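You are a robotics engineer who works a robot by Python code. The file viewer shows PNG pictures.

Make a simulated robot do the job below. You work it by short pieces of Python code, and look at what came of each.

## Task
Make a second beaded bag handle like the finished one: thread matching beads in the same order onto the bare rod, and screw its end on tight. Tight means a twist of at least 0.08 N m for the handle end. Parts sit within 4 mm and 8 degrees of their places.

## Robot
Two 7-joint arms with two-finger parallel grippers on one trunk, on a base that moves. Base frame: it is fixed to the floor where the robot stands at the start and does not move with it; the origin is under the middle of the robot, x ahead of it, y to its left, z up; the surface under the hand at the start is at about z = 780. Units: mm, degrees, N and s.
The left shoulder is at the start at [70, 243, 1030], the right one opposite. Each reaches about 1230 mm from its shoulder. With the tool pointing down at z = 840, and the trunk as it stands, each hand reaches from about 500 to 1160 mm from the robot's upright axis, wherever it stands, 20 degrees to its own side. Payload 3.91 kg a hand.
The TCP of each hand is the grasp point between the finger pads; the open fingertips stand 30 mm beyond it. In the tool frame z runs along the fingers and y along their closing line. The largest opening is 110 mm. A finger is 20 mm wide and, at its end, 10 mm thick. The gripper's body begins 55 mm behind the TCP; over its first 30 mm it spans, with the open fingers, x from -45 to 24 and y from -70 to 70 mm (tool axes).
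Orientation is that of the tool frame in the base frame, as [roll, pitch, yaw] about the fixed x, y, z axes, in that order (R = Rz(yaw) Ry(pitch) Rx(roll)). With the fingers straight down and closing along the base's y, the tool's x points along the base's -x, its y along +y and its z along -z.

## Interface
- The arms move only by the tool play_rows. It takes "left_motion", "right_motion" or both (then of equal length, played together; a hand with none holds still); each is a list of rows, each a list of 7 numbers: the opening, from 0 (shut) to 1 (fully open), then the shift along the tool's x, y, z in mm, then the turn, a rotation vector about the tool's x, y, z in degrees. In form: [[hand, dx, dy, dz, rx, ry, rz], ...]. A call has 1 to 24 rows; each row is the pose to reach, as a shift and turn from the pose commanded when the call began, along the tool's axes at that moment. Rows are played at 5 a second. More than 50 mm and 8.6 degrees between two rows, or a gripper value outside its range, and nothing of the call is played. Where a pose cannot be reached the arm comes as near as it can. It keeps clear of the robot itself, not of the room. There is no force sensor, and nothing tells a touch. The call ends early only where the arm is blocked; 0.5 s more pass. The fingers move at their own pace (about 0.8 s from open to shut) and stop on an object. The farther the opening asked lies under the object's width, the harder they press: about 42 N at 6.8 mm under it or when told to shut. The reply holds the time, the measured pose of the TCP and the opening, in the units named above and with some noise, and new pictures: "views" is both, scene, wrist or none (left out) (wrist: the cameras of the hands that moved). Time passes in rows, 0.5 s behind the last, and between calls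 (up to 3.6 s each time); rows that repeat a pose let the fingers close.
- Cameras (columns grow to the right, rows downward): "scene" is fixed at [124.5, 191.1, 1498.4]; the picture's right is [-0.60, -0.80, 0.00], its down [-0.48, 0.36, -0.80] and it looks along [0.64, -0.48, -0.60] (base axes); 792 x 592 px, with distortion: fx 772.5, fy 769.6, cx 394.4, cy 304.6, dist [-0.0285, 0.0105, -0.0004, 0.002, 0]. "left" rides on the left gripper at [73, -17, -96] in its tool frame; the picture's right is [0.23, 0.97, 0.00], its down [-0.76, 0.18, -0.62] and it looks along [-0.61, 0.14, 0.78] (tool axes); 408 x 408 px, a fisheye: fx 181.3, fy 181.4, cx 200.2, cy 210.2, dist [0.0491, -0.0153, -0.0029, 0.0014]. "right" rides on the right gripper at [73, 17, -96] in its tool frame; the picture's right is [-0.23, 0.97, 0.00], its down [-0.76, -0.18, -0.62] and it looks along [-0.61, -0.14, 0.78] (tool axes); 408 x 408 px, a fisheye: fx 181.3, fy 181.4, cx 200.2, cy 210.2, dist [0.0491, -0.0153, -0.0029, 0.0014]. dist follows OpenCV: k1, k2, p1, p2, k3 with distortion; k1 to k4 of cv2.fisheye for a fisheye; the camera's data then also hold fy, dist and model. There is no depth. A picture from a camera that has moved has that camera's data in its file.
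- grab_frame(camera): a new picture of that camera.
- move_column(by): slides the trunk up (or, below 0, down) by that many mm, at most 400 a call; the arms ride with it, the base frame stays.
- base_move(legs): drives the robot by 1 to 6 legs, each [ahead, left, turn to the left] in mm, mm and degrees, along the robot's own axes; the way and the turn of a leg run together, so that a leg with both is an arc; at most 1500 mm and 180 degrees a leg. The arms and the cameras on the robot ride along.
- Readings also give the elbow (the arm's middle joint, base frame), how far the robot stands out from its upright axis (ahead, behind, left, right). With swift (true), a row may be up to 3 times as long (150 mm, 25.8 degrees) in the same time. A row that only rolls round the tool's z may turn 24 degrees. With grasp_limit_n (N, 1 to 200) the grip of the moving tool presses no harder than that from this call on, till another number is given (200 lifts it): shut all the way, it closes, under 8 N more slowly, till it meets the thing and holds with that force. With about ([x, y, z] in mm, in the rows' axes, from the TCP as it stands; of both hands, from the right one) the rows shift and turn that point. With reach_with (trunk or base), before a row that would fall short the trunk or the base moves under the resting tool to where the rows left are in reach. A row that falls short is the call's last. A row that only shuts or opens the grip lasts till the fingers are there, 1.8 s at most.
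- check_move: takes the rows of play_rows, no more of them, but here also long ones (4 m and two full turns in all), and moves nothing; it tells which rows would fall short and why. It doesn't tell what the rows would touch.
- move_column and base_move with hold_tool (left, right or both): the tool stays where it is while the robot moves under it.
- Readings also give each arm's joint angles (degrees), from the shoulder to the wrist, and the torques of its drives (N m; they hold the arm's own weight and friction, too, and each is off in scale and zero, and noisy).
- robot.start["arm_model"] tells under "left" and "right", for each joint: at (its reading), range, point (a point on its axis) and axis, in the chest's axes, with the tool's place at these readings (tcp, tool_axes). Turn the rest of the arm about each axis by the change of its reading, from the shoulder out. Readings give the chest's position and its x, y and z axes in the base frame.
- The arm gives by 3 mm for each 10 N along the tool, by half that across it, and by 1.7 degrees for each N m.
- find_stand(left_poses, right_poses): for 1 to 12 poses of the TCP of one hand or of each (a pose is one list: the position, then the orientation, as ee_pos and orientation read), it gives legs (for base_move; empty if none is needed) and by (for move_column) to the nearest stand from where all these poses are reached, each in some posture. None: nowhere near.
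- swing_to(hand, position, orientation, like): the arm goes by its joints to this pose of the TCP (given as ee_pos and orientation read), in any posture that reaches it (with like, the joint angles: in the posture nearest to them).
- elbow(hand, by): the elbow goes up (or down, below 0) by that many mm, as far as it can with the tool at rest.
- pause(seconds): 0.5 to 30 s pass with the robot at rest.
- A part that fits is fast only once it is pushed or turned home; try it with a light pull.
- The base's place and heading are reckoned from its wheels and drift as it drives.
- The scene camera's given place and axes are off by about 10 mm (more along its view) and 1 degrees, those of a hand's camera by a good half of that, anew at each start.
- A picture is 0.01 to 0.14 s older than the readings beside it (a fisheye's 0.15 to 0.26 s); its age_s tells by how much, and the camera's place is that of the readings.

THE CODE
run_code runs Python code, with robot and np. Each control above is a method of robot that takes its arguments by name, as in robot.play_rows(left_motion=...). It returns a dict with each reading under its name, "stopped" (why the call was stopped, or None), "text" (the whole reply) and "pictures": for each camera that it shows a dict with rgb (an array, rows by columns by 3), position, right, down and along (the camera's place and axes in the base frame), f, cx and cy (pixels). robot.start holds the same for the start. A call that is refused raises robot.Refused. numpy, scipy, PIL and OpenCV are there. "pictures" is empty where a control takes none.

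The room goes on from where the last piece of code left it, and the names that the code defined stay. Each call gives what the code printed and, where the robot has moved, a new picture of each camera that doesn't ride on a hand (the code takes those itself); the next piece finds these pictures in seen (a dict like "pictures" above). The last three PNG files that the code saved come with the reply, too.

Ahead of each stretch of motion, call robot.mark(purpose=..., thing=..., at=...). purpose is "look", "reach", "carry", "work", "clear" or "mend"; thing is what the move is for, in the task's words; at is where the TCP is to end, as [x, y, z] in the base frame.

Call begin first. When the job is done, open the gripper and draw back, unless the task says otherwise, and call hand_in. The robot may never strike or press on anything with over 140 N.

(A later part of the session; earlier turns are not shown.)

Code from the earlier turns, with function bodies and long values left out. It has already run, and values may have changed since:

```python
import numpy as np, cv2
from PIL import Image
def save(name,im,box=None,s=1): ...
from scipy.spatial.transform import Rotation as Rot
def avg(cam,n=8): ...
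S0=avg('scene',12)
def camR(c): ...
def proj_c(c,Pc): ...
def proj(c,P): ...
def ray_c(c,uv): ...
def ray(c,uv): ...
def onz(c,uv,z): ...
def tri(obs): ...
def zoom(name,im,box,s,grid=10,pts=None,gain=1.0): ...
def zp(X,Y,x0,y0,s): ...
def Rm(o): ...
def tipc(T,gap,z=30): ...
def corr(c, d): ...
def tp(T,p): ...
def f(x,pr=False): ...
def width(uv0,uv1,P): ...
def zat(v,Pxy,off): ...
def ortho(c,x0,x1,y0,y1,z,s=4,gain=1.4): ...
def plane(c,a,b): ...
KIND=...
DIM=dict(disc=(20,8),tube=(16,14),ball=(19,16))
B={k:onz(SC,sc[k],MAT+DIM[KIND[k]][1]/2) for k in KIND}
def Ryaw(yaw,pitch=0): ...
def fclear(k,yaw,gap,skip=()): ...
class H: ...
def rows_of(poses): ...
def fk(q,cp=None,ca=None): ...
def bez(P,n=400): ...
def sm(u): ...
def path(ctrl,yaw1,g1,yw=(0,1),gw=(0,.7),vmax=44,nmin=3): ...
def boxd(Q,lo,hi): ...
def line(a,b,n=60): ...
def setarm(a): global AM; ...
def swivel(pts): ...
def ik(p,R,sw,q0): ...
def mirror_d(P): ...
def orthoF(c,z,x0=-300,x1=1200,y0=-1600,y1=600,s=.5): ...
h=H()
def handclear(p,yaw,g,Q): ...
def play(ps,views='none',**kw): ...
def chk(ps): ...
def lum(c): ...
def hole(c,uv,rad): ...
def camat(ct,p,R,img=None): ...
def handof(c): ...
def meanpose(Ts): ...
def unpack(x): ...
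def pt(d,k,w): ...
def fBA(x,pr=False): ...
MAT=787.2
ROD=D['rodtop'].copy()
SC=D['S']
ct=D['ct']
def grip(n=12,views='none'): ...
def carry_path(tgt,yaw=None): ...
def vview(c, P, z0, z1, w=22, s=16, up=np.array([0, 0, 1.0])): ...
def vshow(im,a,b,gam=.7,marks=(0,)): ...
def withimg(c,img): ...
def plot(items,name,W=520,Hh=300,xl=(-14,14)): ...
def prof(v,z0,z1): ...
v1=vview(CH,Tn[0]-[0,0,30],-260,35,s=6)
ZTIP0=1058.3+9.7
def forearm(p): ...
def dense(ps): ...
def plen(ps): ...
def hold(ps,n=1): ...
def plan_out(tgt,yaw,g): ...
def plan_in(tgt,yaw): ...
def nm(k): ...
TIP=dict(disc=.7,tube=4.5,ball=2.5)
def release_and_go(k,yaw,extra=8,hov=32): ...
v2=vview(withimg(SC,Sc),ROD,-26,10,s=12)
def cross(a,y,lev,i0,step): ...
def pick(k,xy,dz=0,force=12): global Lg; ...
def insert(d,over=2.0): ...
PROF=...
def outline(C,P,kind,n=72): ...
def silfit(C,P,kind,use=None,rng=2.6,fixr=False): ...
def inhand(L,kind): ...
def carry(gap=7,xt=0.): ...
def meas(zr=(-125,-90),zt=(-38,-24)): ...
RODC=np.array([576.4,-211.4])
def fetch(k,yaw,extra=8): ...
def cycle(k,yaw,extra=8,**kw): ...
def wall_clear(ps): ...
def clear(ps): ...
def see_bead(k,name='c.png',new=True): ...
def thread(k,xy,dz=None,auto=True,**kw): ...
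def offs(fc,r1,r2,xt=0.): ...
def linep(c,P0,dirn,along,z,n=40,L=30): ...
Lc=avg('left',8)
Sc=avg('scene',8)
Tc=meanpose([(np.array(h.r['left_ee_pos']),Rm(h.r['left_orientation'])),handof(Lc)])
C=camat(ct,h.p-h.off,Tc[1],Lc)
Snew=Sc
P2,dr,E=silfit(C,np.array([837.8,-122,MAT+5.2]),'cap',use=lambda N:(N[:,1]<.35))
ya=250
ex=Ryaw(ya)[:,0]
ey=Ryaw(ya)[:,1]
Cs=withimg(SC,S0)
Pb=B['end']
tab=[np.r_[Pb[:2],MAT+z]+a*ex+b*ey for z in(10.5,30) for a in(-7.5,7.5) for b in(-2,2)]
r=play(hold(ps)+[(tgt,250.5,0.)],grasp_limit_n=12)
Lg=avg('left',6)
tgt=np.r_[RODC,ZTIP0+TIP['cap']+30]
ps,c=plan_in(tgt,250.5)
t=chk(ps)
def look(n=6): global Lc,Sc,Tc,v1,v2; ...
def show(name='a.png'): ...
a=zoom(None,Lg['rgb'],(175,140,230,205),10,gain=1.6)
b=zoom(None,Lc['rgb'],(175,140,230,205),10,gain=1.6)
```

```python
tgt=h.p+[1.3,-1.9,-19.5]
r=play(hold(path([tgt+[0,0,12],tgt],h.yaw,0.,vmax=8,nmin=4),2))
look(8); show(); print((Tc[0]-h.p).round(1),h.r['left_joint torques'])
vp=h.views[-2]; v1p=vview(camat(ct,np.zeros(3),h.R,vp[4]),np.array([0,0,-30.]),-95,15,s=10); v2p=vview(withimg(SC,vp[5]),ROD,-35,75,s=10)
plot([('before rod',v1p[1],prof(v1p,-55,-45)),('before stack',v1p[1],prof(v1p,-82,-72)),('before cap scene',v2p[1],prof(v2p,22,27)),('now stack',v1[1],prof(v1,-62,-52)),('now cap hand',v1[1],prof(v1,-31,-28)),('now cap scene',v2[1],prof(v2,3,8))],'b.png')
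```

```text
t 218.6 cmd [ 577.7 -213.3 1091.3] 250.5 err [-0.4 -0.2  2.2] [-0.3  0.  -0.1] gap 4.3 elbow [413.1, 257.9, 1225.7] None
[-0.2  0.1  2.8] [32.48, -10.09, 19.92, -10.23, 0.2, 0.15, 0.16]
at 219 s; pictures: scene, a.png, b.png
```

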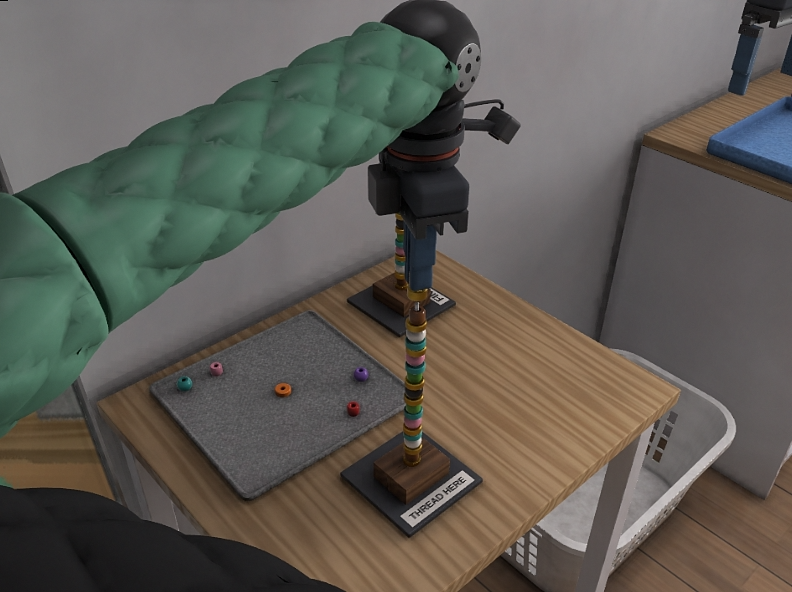

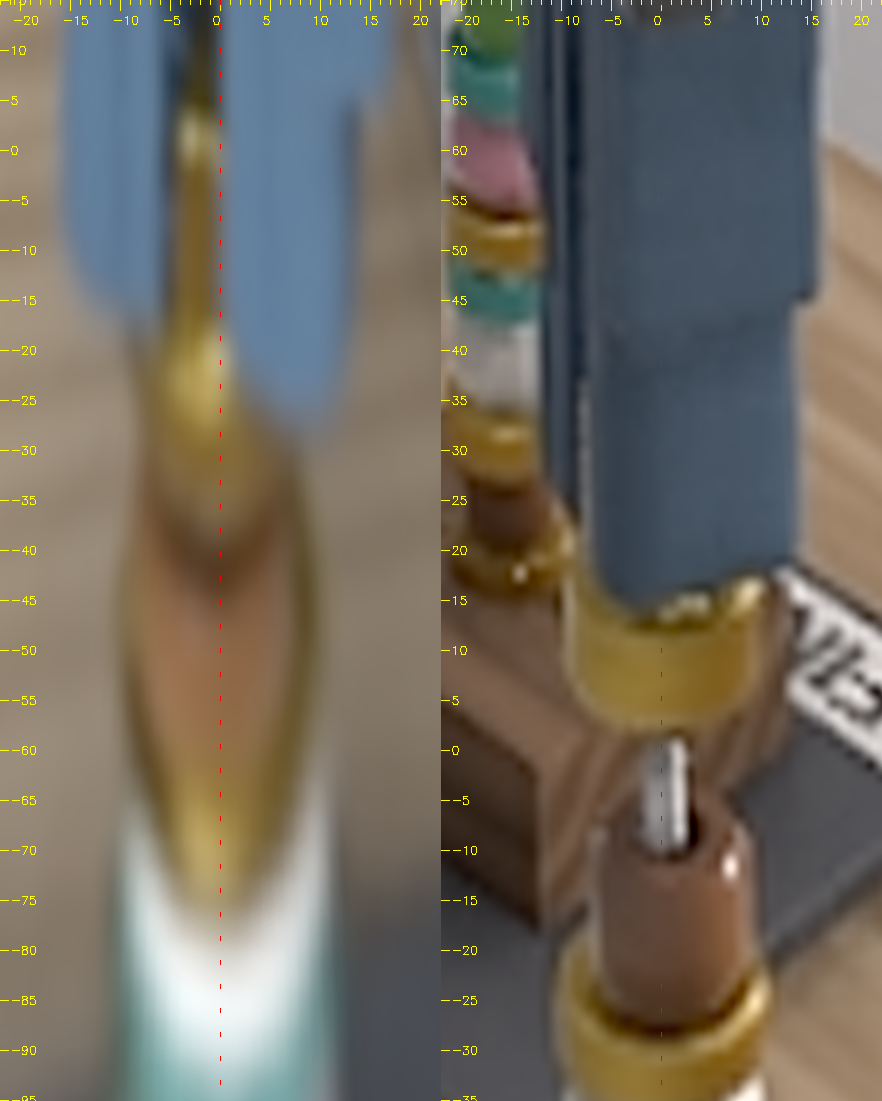

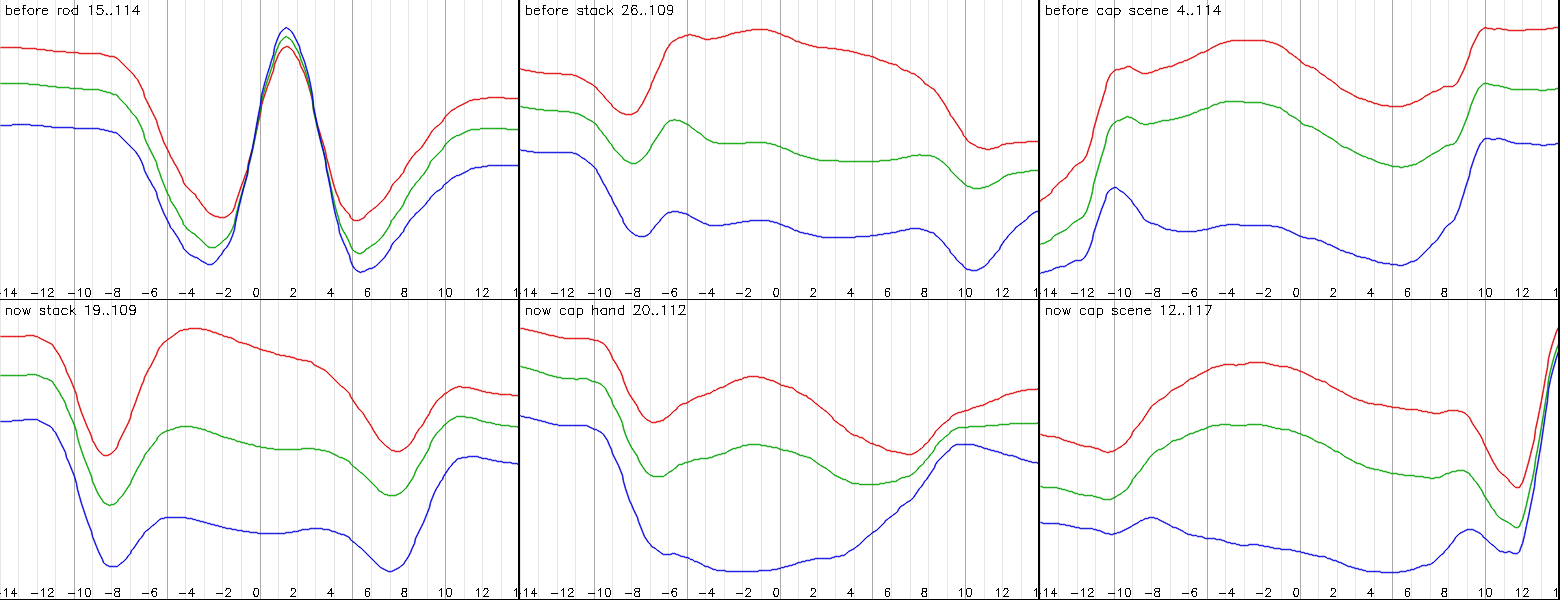

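```python
p0=h.p.copy()
r=play(hold([(p0-[0,0,z],h.yaw,0.) for z in (2,5,7.5,9.5,10.5)],1))
def look2(name='a.png',n=8,prev=True):
    global v2
    old=v2; look(n)
    m=v2[2]<=50
    Image.fromarray(np.hstack([vshow(v1[0][v1[2]>=-70],v1[1],v1[2][v1[2]>=-70]),vshow(old[0][m],old[1],old[2][m]),vshow(v2[0][m],v2[1],v2[2][m])])).save(name)
    print('reading',(Tc[0]-h.p).round(1),h.r['left_joint torques'],'j7',h.r['left_joint angles'][6])
look2()
```

```text
t 219.9 cmd [ 577.7 -213.3 1080.8] 250.5 err [-1.3 -0.6  3.4] [-0.3  0.  -0.1] gap 4.3 elbow [412.0, 259.3, 1218.8] None
reading [-1.9 -0.7  3.8] [31.89, -10.21, 20.99, -9.92, 0.22, 0.22, 0.03] j7 146.2
at 220 s; pictures: scene, a.png
```

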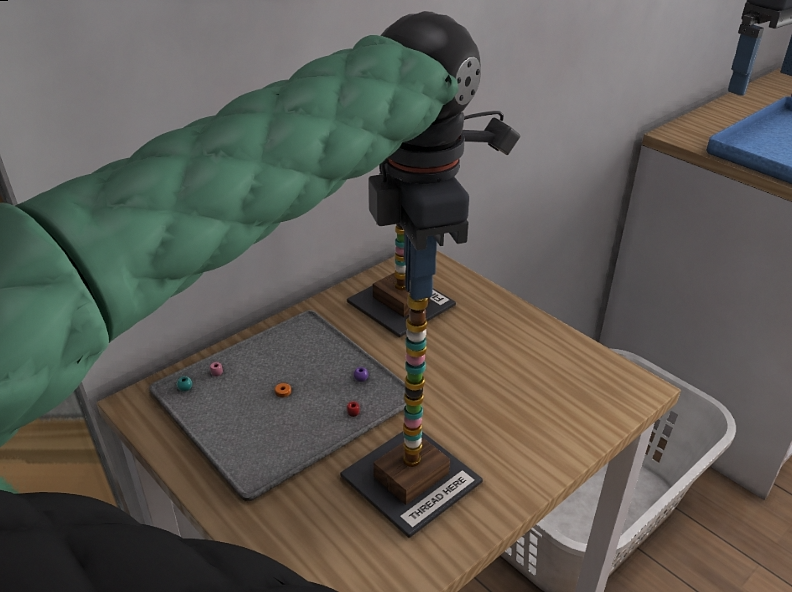

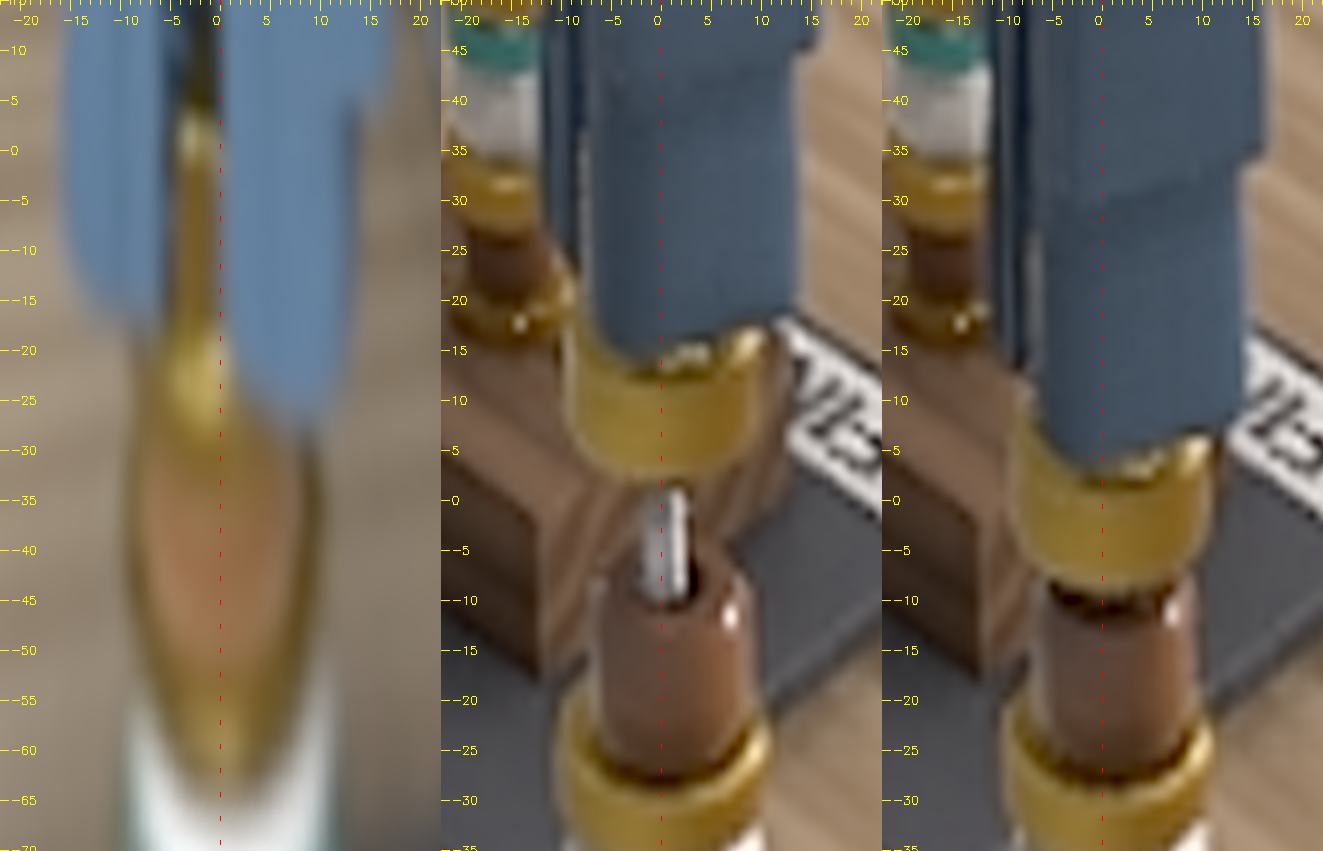

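```python
def capz(v=None):
    # lower edge of the gold body in the scene view, and the stand's shift against the start
    v=v2 if v is None else v; m=abs(v[1]-1)<3; pr=v[0][:,m].mean(1); y=pr[:,1]; z=v[2]; k=(z<3)&(z>-20)
    g=np.gradient(cv2.GaussianBlur(y[:,None],(1,9),0)[:,0]); w=np.clip(-g*k,0,None); w=np.clip(w-.5*w.max(),0,None); return round(float((w*z).sum()/w.sum()),2)
def stand(Sc):
    out=[]
    for (x0,y0,x1,y1) in ((336,462,360,490),(462,466,488,492),(395,515,425,538)):
        a=S0['rgbf'][y0:y1,x0:x1].mean(2); b=Sc['rgbf'][y0:y1,x0:x1].mean(2); a=(a-a.mean())/a.std(); b=(b-b.mean())/b.std()
        try: _,W=cv2.findTransformECC(a.astype(np.float32),b.astype(np.float32),np.eye(2,3,dtype=np.float32),cv2.MOTION_TRANSLATION,(3,50,1e-4),None,1); out.append(W[:,2].round(2).tolist())
        except Exception as e: out.append(None)
    return np.round([o if o else [99,99] for o in out],2).tolist()
print(capz(),stand(Sc))
p0=h.p.copy()
r=play(hold([(p0-[0,0,z],h.yaw,0.) for z in (1.3,2.6)],1)); look2(); print(capz(),stand(Sc))
```

```text
-6.91 [[-0.04, 0.17], [-0.01, 0.01], [-0.02, 0.01]]
t 220.9 cmd [ 577.7 -213.3 1078.2] 250.5 err [-0.7  0.3  3.6] [-0.3  0.  -0.1] gap 4.3 elbow [408.6, 259.1, 1227.3] None
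reading [-0.5 -0.1  3.9] [29.57, -11.55, 17.98, -8.82, 0.29, 0.15, 0.13] j7 145.8
-9.97 [[-0.06, 0.15], [-0.02, 0.01], [-0.01, 0.01]]
at 221 s; pictures: scene, a.png
```

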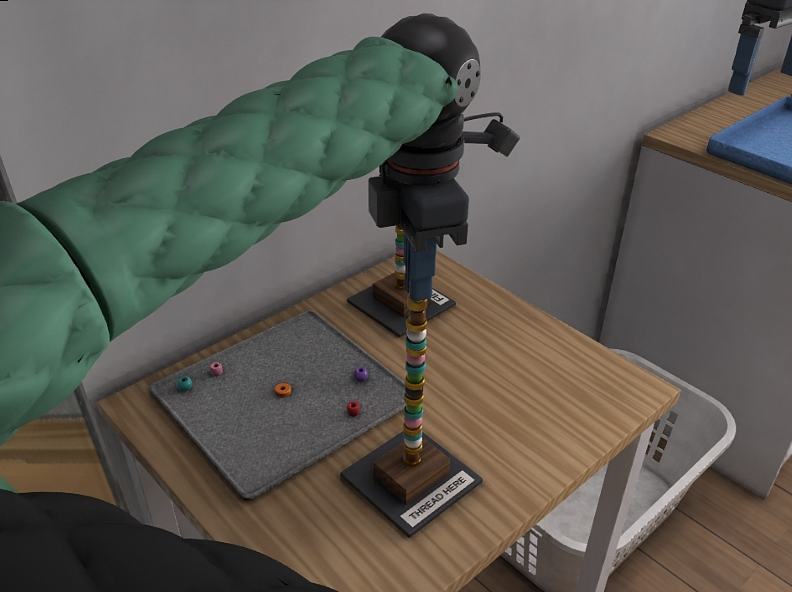

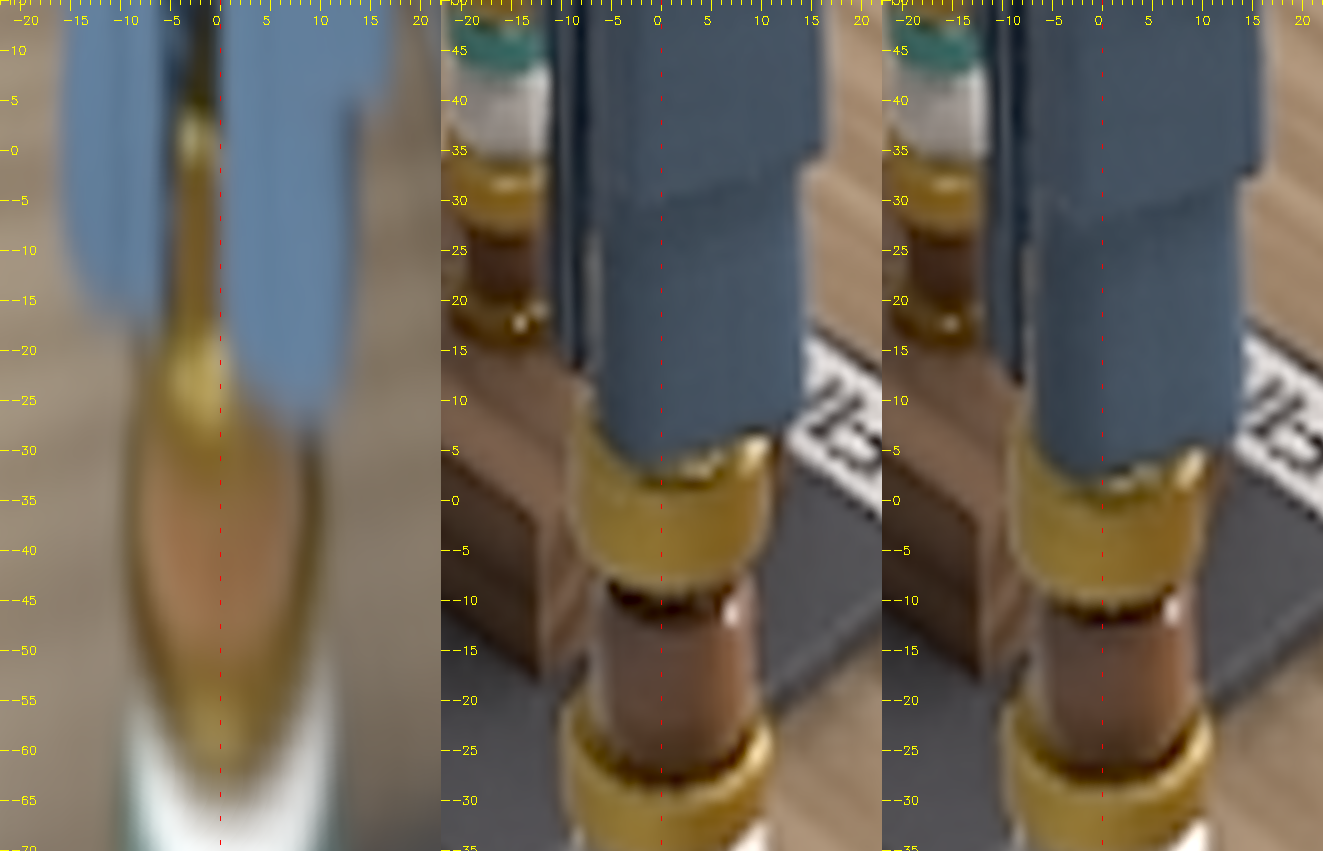

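```python
def roll(dyaw,step=20,g=None,hold_=1,**kw):
    n=int(np.ceil(abs(dyaw)/step)); u=np.r_[0,np.cumsum([.55]+[1]*(n-1)+[.45])]/n if n>1 else np.array([0,1.])
    g=h.g if g is None else g
    ps=[(h.p.copy(),h.yaw+dyaw*t,g) for t in u[1:]]
    rows=[[g,0,0,0,0,0,float(-(y-h.yaw))] for p,y,_ in ps]; rows+= [rows[-1]]*hold_
    out=robot.play_rows(left_motion=rows,**kw)
    h.yaw=ps[-1][1]; h.R=Ryaw(h.yaw); h.g=g; h.r=out; h.log.append((h.p.copy(),h.yaw,h.g,{k:v for k,v in out.items() if k!='pictures'}))
    e=np.degrees(Rot.from_matrix(h.R.T@Rm(out['left_orientation'])).as_rotvec())
    print('t',out['time'],'yaw',round(h.yaw,1),'err',(np.array(out['left_ee_pos'])-h.p).round(1),e.round(1),'gap',out['left_finger_gap'],out['stopped'])
    if out['stopped']: print(out['text']); raise RuntimeError('stopped')
    return out
robot.mark(purpose='work',thing='screw the handle end on',at=h.p.tolist())
roll(-100,grasp_limit_n=8); look2(); print(capz(),stand(Sc))
```

```text
t 222.8 yaw 150.5 err [-0.8  0.4  3.4] [-0.1  0.2 -0.3] gap 4.3 None
reading [-0.8  0.2  3.7] [31.49, -8.6, 19.85, -7.31, 0.18, 0.16, 0.08] j7 49.2
-6.2 [[-0.02, 0.15], [-0.01, -0.0], [-0.02, 0.01]]
at 223 s; pictures: scene, a.png
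```

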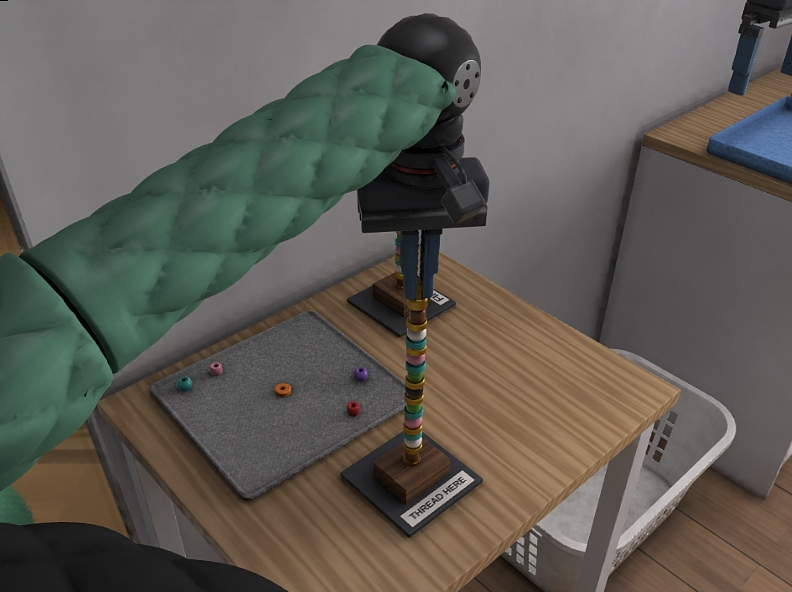

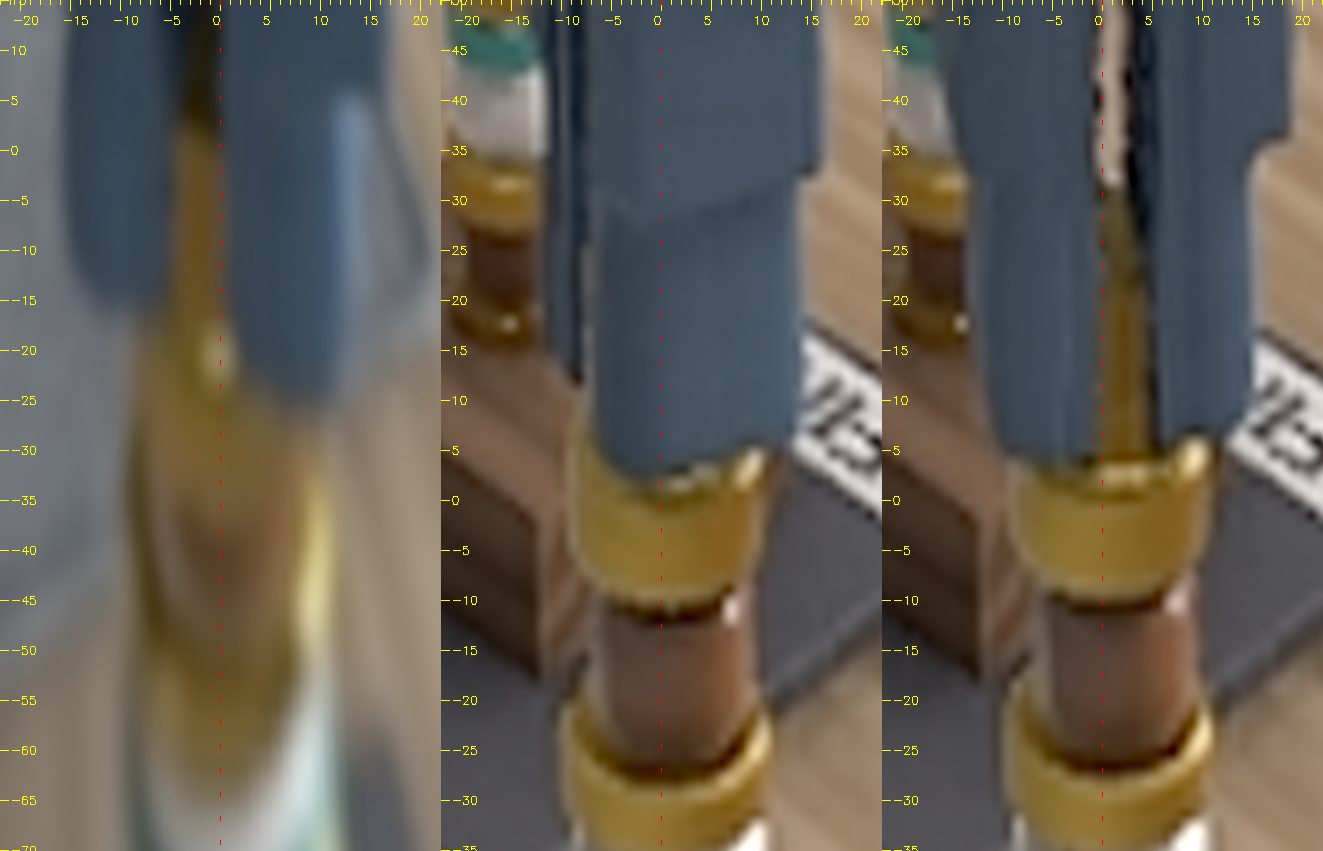

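```python
def defl(Sc):
    a=vview(withimg(SC,Snew),ROD,-62,-22,w=9,s=4); b=vview(withimg(SC,Sc),ROD,-62,-22,w=9,s=4)
    A,Bm=[np.sqrt(x[0].mean(2).clip(0)).astype(np.float32) for x in (a,b)]
    _,W=cv2.findTransformECC(A,Bm,np.eye(2,3,dtype=np.float32),cv2.MOTION_TRANSLATION,(3,80,1e-5),None,3)
    lat=W[0,2]/4; up=-W[1,2]/4
    return ((lat*a[3][:2]-up/.82*a[4][:2])*222/185).round(2)
for v in h.views[-5:]: print(v[0].round(1),v[1],defl(v[5]))
print(robot.check_move(left_motion=[[0,0,0,0,0,0,20],[0,0,0,0,0,0,40]],about=[-1.5,0,0])['text'])
```

```text
[ 576.4 -211.4 1110.8] 250.5 [-0.04  0.05]
[ 577.7 -213.3 1091.3] 250.5 [-0.04  0.04]
[ 577.7 -213.3 1080.8] 250.5 [-0.26 -0.37]
[ 577.7 -213.3 1078.2] 250.5 [ 0.2  -0.77]
[ 577.7 -213.3 1078.2] 150.5 [ 1.01 -1.76]
every row is in reach
at 223 s; pictures: scene
```

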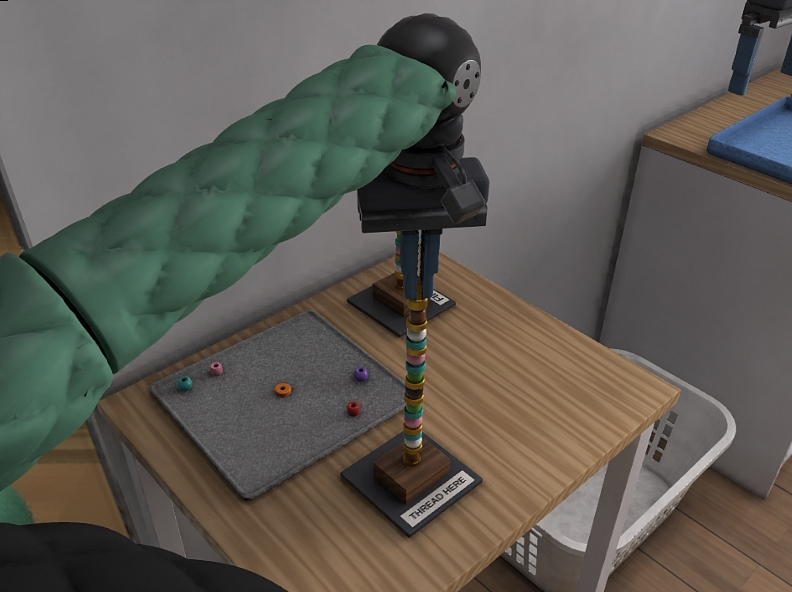

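```python
def roll(dyaw,step=20,g=None,hold_=1,shift=None,**kw):
    g=h.g if g is None else g; s=np.sign(dyaw); first=s*min(8,abs(dyaw)); rem=dyaw-first
    ys=[first]
    if abs(rem)>1e-6:
        n=int(np.ceil(abs(rem)/step+.5)); u=np.cumsum([1]*(n-1)+[.5]); ys+=list(first+rem*u/u[-1])
    sh=np.zeros(3) if shift is None else np.array(shift,float); t=(h.R.T@sh).tolist()
    rows=[[g,*t,0,0,float(-y)] for y in ys]; rows+=[rows[-1]]*hold_
    out=robot.play_rows(left_motion=rows,**kw)
    h.p=h.p+sh; h.yaw=h.yaw+dyaw; h.R=Ryaw(h.yaw); h.g=g; h.r=out; h.log.append((h.p.copy(),h.yaw,h.g,{k:v for k,v in out.items() if k!='pictures'}))
    e=np.degrees(Rot.from_matrix(h.R.T@Rm(out['left_orientation'])).as_rotvec())
    print('t',out['time'],'cmd',h.p.round(1),'yaw',round(h.yaw,1),'err',(np.array(out['left_ee_pos'])-h.p).round(1),e.round(1),'gap',out['left_finger_gap'],out['stopped'])
    if out['stopped']: print(out['text']); raise RuntimeError('stopped')
    return out
print(h.r['text'].split('left joints allow')[-1][:60])
roll(-195,shift=[-.4,1.6,-1.0]); look2(); print(defl(Sc),stand(Sc))
```

```text
a turn about the tool's z of: [220.0, -130.0]
trunk travel 
t 225.6 cmd [ 577.3 -211.7 1077.2] yaw -44.5 err [-1.6 -0.4  4.3] [ 0.2 -0.  -0. ] gap 4.3 None
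reading [-2.2 -0.6  4.6] [31.36, -7.36, 17.75, -7.05, 0.33, 0.17, 0.11] j7 -144.3
[-1.07  0.7 ] [[-0.04, 0.11], [0.01, 0.03], [-0.0, 0.0]]
at 226 s; pictures: scene, a.png
```

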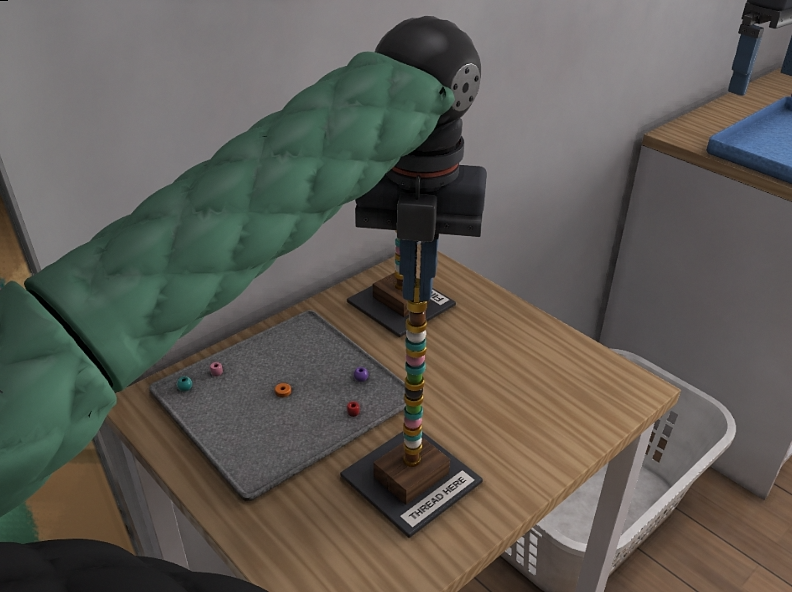

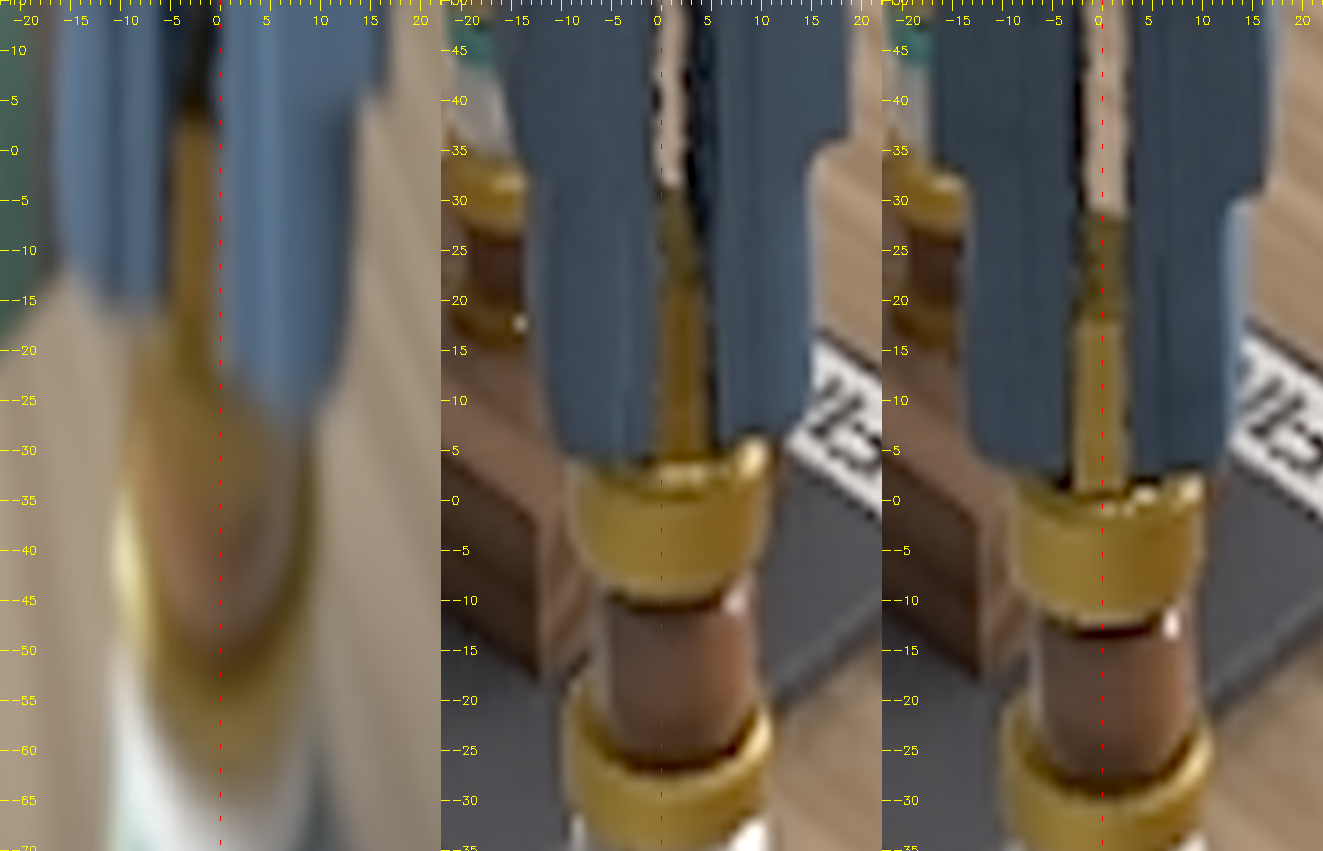

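```python
def back(dy=180,shift=None):
    g=25/110; sh=np.zeros(3) if shift is None else np.array(shift,float); t=(h.R.T@sh).tolist()
    ys=np.r_[8,8+(dy-8)*np.cumsum([1]*7+[.4])/7.4]
    rows=[[g,0,0,0,0,0,0]]+[[g,*t,0,0,float(-y)] for y in ys]
    out=robot.play_rows(left_motion=rows); h.p=h.p+sh; h.yaw+=dy; h.R=Ryaw(h.yaw); h.g=g; h.r=out
    e=np.degrees(Rot.from_matrix(h.R.T@Rm(out['left_orientation'])).as_rotvec())
    print('t',out['time'],'back to yaw',round(h.yaw,1),'err',(np.array(out['left_ee_pos'])-h.p).round(1),e.round(1),'gap',out['left_finger_gap'],'elbow',out['left_elbow'],out['stopped'])
    if out['stopped']: print(out['text']); raise RuntimeError('stopped')
print(h.r['left_elbow'])
back(shift=[.2,-.2,0]); look2(); print(defl(Sc),stand(Sc))
```

```text
[452.6, 256.2, 1138.5]
t 228.3 back to yaw 135.5 err [-0.5  1.   3.6] [-0.1  0.1 -0.3] gap 25.4 elbow [404.3, 259.3, 1237.9] None
reading [-0.3 -0.1  3.3] [31.05, -10.86, 20.69, -10.23, 0.16, 0.19, 0.05] j7 30.4
[-0.25 -0.07] [[-0.03, 0.14], [0.01, 0.03], [-0.01, 0.03]]
at 228 s; pictures: scene, a.png
```

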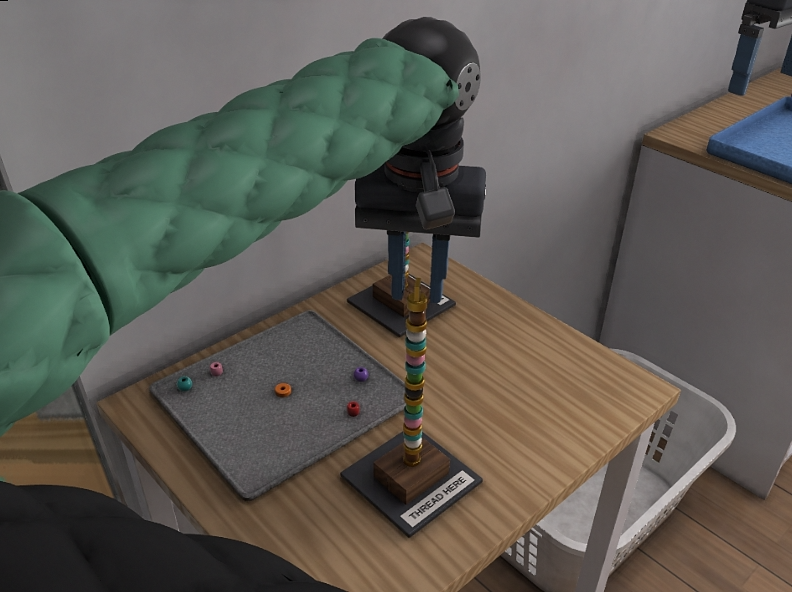

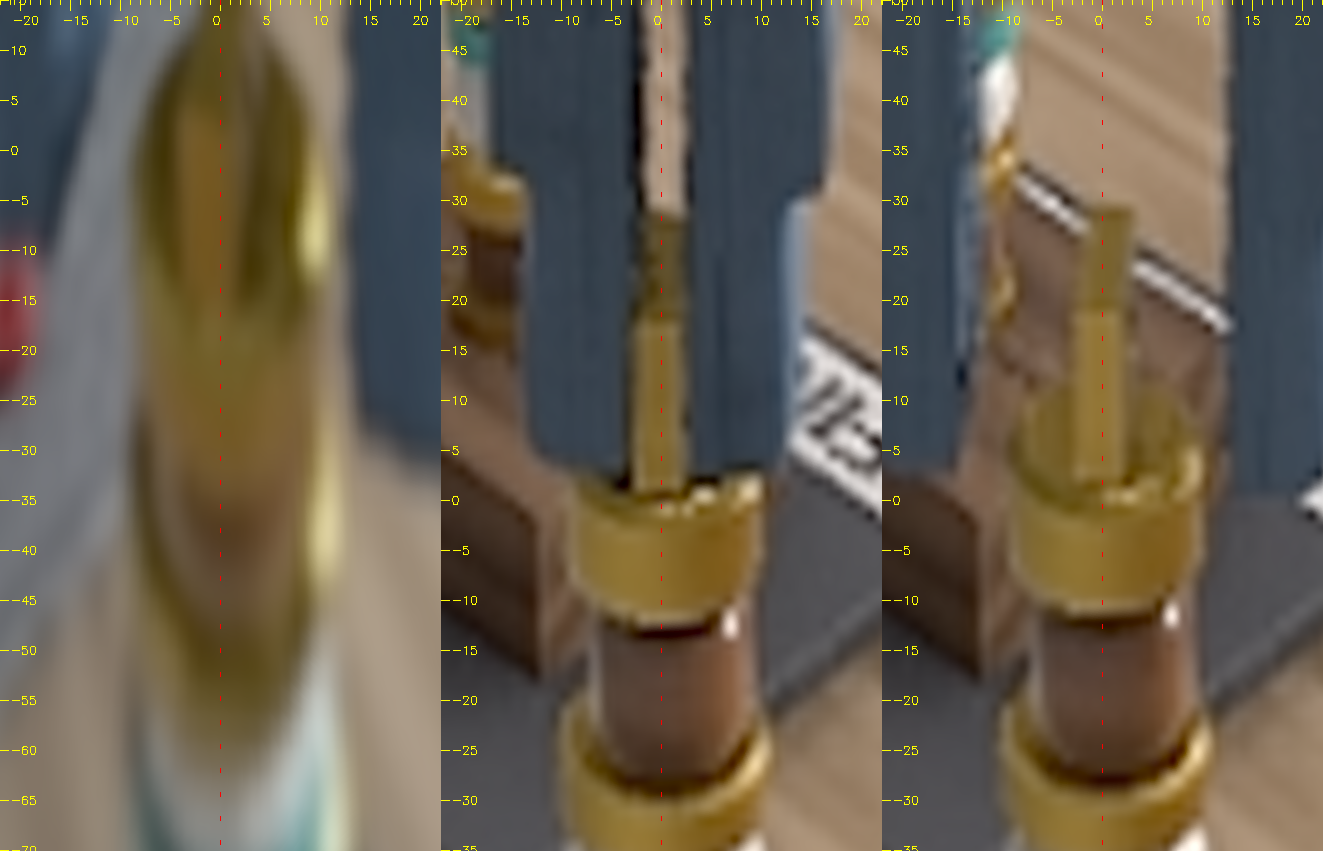

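```python
def edge(v=None):
    v=v2 if v is None else v; m=abs(v[1]-.5)<3; pr=v[0][:,m].mean(1); y=pr[:,1]; z=v[2]
    hi=np.median(y[(z<-4)&(z>-8)]); i=int(np.argmin(abs(z+8))); lo=y[(z<-9)&(z>-18)].min(); lev=(hi+lo)/2
    while y[i]>lev: i+=1
    return round(float(z[i]),2)
def tabtop(v=None):
    v=v2 if v is None else v; m=abs(v[1]-.8)<1; y=v[0][:,m].mean(1)[:,2]; z=v[2]; hi=np.median(y[(z>33)&(z<38)]); i=int(np.argmin(abs(z-33))); lo=np.median(y[(z>19)&(z<22)])
    while y[i]>(hi+lo)/2: i+=1
    return round(float(z[i]),2)
print('edge',edge(),tabtop())
def stroke(dz=-.5,force=8,dy=180):
    play([(h.p,h.yaw,0.)],grasp_limit_n=force)
    roll(-dy,step=22,shift=[0,0,dz],hold_=0)
stroke(-.9); look(4); print('edge',edge(),defl(Sc),stand(Sc),h.r['left_joint torques'])
assert h.r['left_finger_gap']<5
back(); look2(); print('edge',edge(),tabtop(),defl(Sc),stand(Sc))
```

```text
edge -11.4 29.5
t 230.6 cmd [ 577.5 -211.9 1077.2] 135.5 err [-1.   1.1  3.1] [ 0.   0.2 -0.3] gap 4.5 elbow [401.4, 262.7, 1239.5] None
t 233.0 cmd [ 577.5 -211.9 1076.3] yaw -44.5 err [ 0.4 -0.9  3.3] [ 0.2 -0.1  0. ] gap 4.5 None
edge -11.3 [ 0.73 -0.46] [[-0.04, 0.12], [-0.02, 0.01], [-0.03, 0.01]] [33.59, -6.87, 20.75, -6.71, 0.1, 0.16, 0.26]
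t 235.6 back to yaw 135.5 err [-0.2 -0.1  2. ] [-0.3  0.1 -0.4] gap 25.0 elbow [404.6, 259.9, 1239.9] None
reading [-0.1  0.6  2.8] [31.46, -10.3, 21.64, -10.79, 0.28, 0.1, 0.01] j7 30.4
edge -12.1 29.3 [-0.05  0.21] [[-0.02, 0.15], [-0.02, 0.01], [-0.02, 0.0]]
at 236 s; pictures: scene, a.png
```

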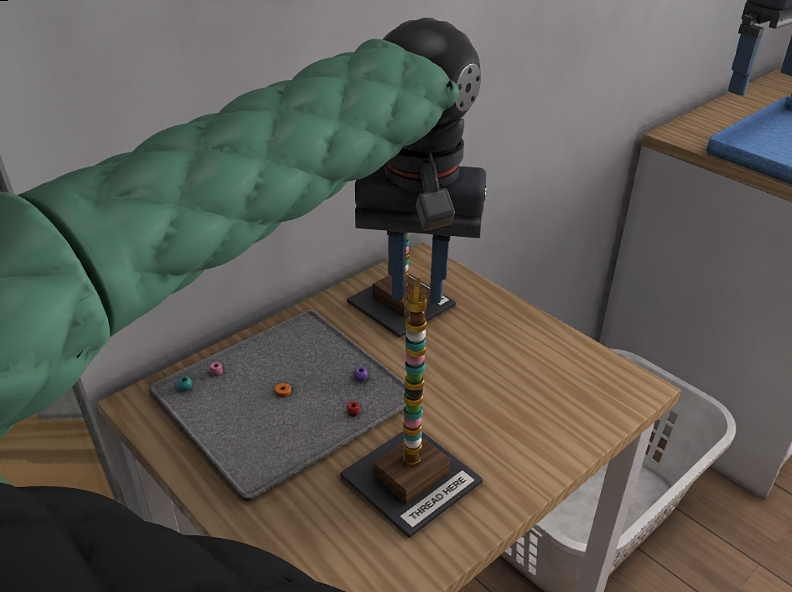

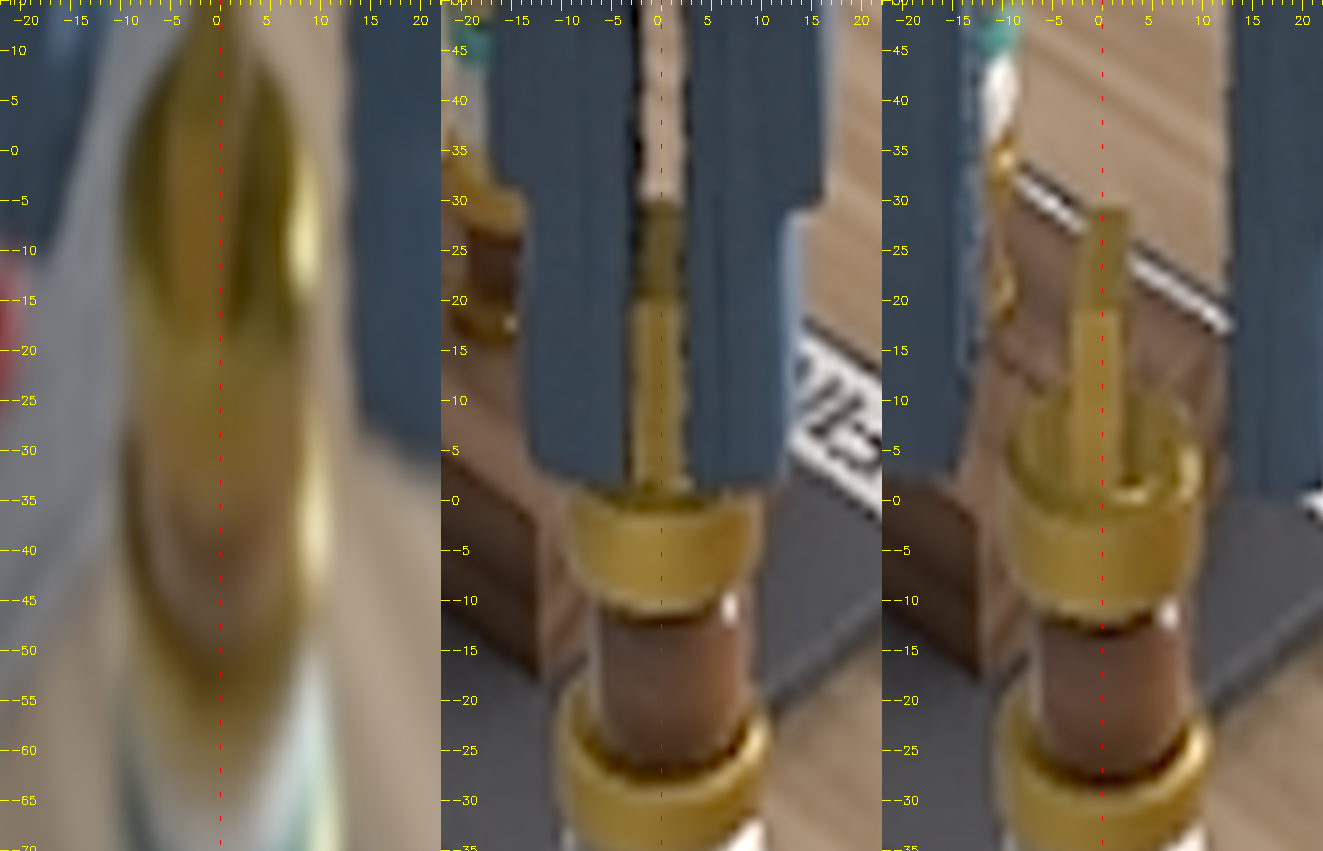

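```python
def ok_stand():
    s_=np.array(stand(Sc)); return np.abs(s_[1:]).max()<.6
frees=[h.views[-3][5],h.views[-1][5]]
for i in range(3):
    stroke(-.35); look(4); print('   edge',edge(),'defl',defl(Sc),h.r['left_joint torques'][6])
    if h.r['left_finger_gap']>5.2 or not ok_stand(): print('resistance'); break
    back(); look2(); frees.append(Sc); print('   free: edge',edge(),tabtop(),stand(Sc))
    if edge()<-13.6: break
```

```text
t 237.6 cmd [ 577.5 -211.9 1076.3] 135.5 err [-0.6 -0.6  2.3] [-0.3  0.2 -0.4] gap 3.9 elbow [404.6, 259.9, 1239.9] None
t 240.1 cmd [ 577.5 -211.9 1076. ] yaw -44.5 err [-1.1  0.1  2.5] [ 0.1 -0.  -0. ] gap 4.3 None
   edge -11.4 defl [ 0.62 -0.55] 0.05
t 242.7 back to yaw 135.5 err [-0.3 -1.8  2.5] [ 0.2  0.3 -0.2] gap 25.6 elbow [406.0, 256.8, 1237.9] None
reading [-0.2 -1.5  2.7] [31.66, -10.26, 20.3, -10.13, 0.31, 0.06, 0.14] j7 30.3
   free: edge -12.5 29.0 [[-0.03, 0.13], [-0.01, 0.0], [-0.0, 0.03]]
t 244.5 cmd [ 577.5 -211.9 1076. ] 135.5 err [-0.2 -1.6  2.5] [ 0.1  0.2 -0.1] gap 4.1 elbow [404.5, 257.6, 1236.5] None
t 247.0 cmd [ 577.5 -211.9 1075.6] yaw -44.5 err [-0.5 -0.8  3.3] [ 0.3 -0.1 -0.1] gap 4.1 None
   edge -12.4 defl [ 0.59 -0.28] 0.21
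t 249.7 back to yaw 135.5 err [-0.5 -0.9  3.7] [-0.2  0.1 -0.3] gap 25.3 elbow [405.6, 261.2, 1237.8] None
reading [-0.6 -0.9  2.8] [31.29, -10.51, 21.08, -10.52, 0.08, 0.25, 0.1] j7 30.6
   free: edge -12.6 28.6 [[-0.03, 0.16], [-0.01, 0.01], [-0.02, 0.0]]
t 251.4 cmd [ 577.5 -211.9 1075.6] 135.5 err [-0.7 -0.7  2.8] [ 0.2  0.2 -0.3] gap 4.0 elbow [405.2, 261.0, 1237.2] None
t 253.9 cmd [ 577.5 -211.9 1075.3] yaw -44.5 err [-0.7 -1.   2.8] [ 0.2 -0.2  0. ] gap 4.4 None
   edge -12.3 defl [ 1.01 -0.69] 0.15
t 256.5 back to yaw 135.5 err [-1.1 -0.8  3.6] [ 0.2  0.3 -0.1] gap 25.3 elbow [407.4, 263.6, 1239.5] None
reading [-1.3 -0.7  3.6] [31.14, -10.07, 21.83, -10.95, 0.45, 0.16, 0.15] j7 30.2
   free: edge -13.0 28.3 [[-0.06, 0.17], [-0.01, 0.01], [-0.02, 0.01]]
at 257 s; pictures: scene, a.png
```

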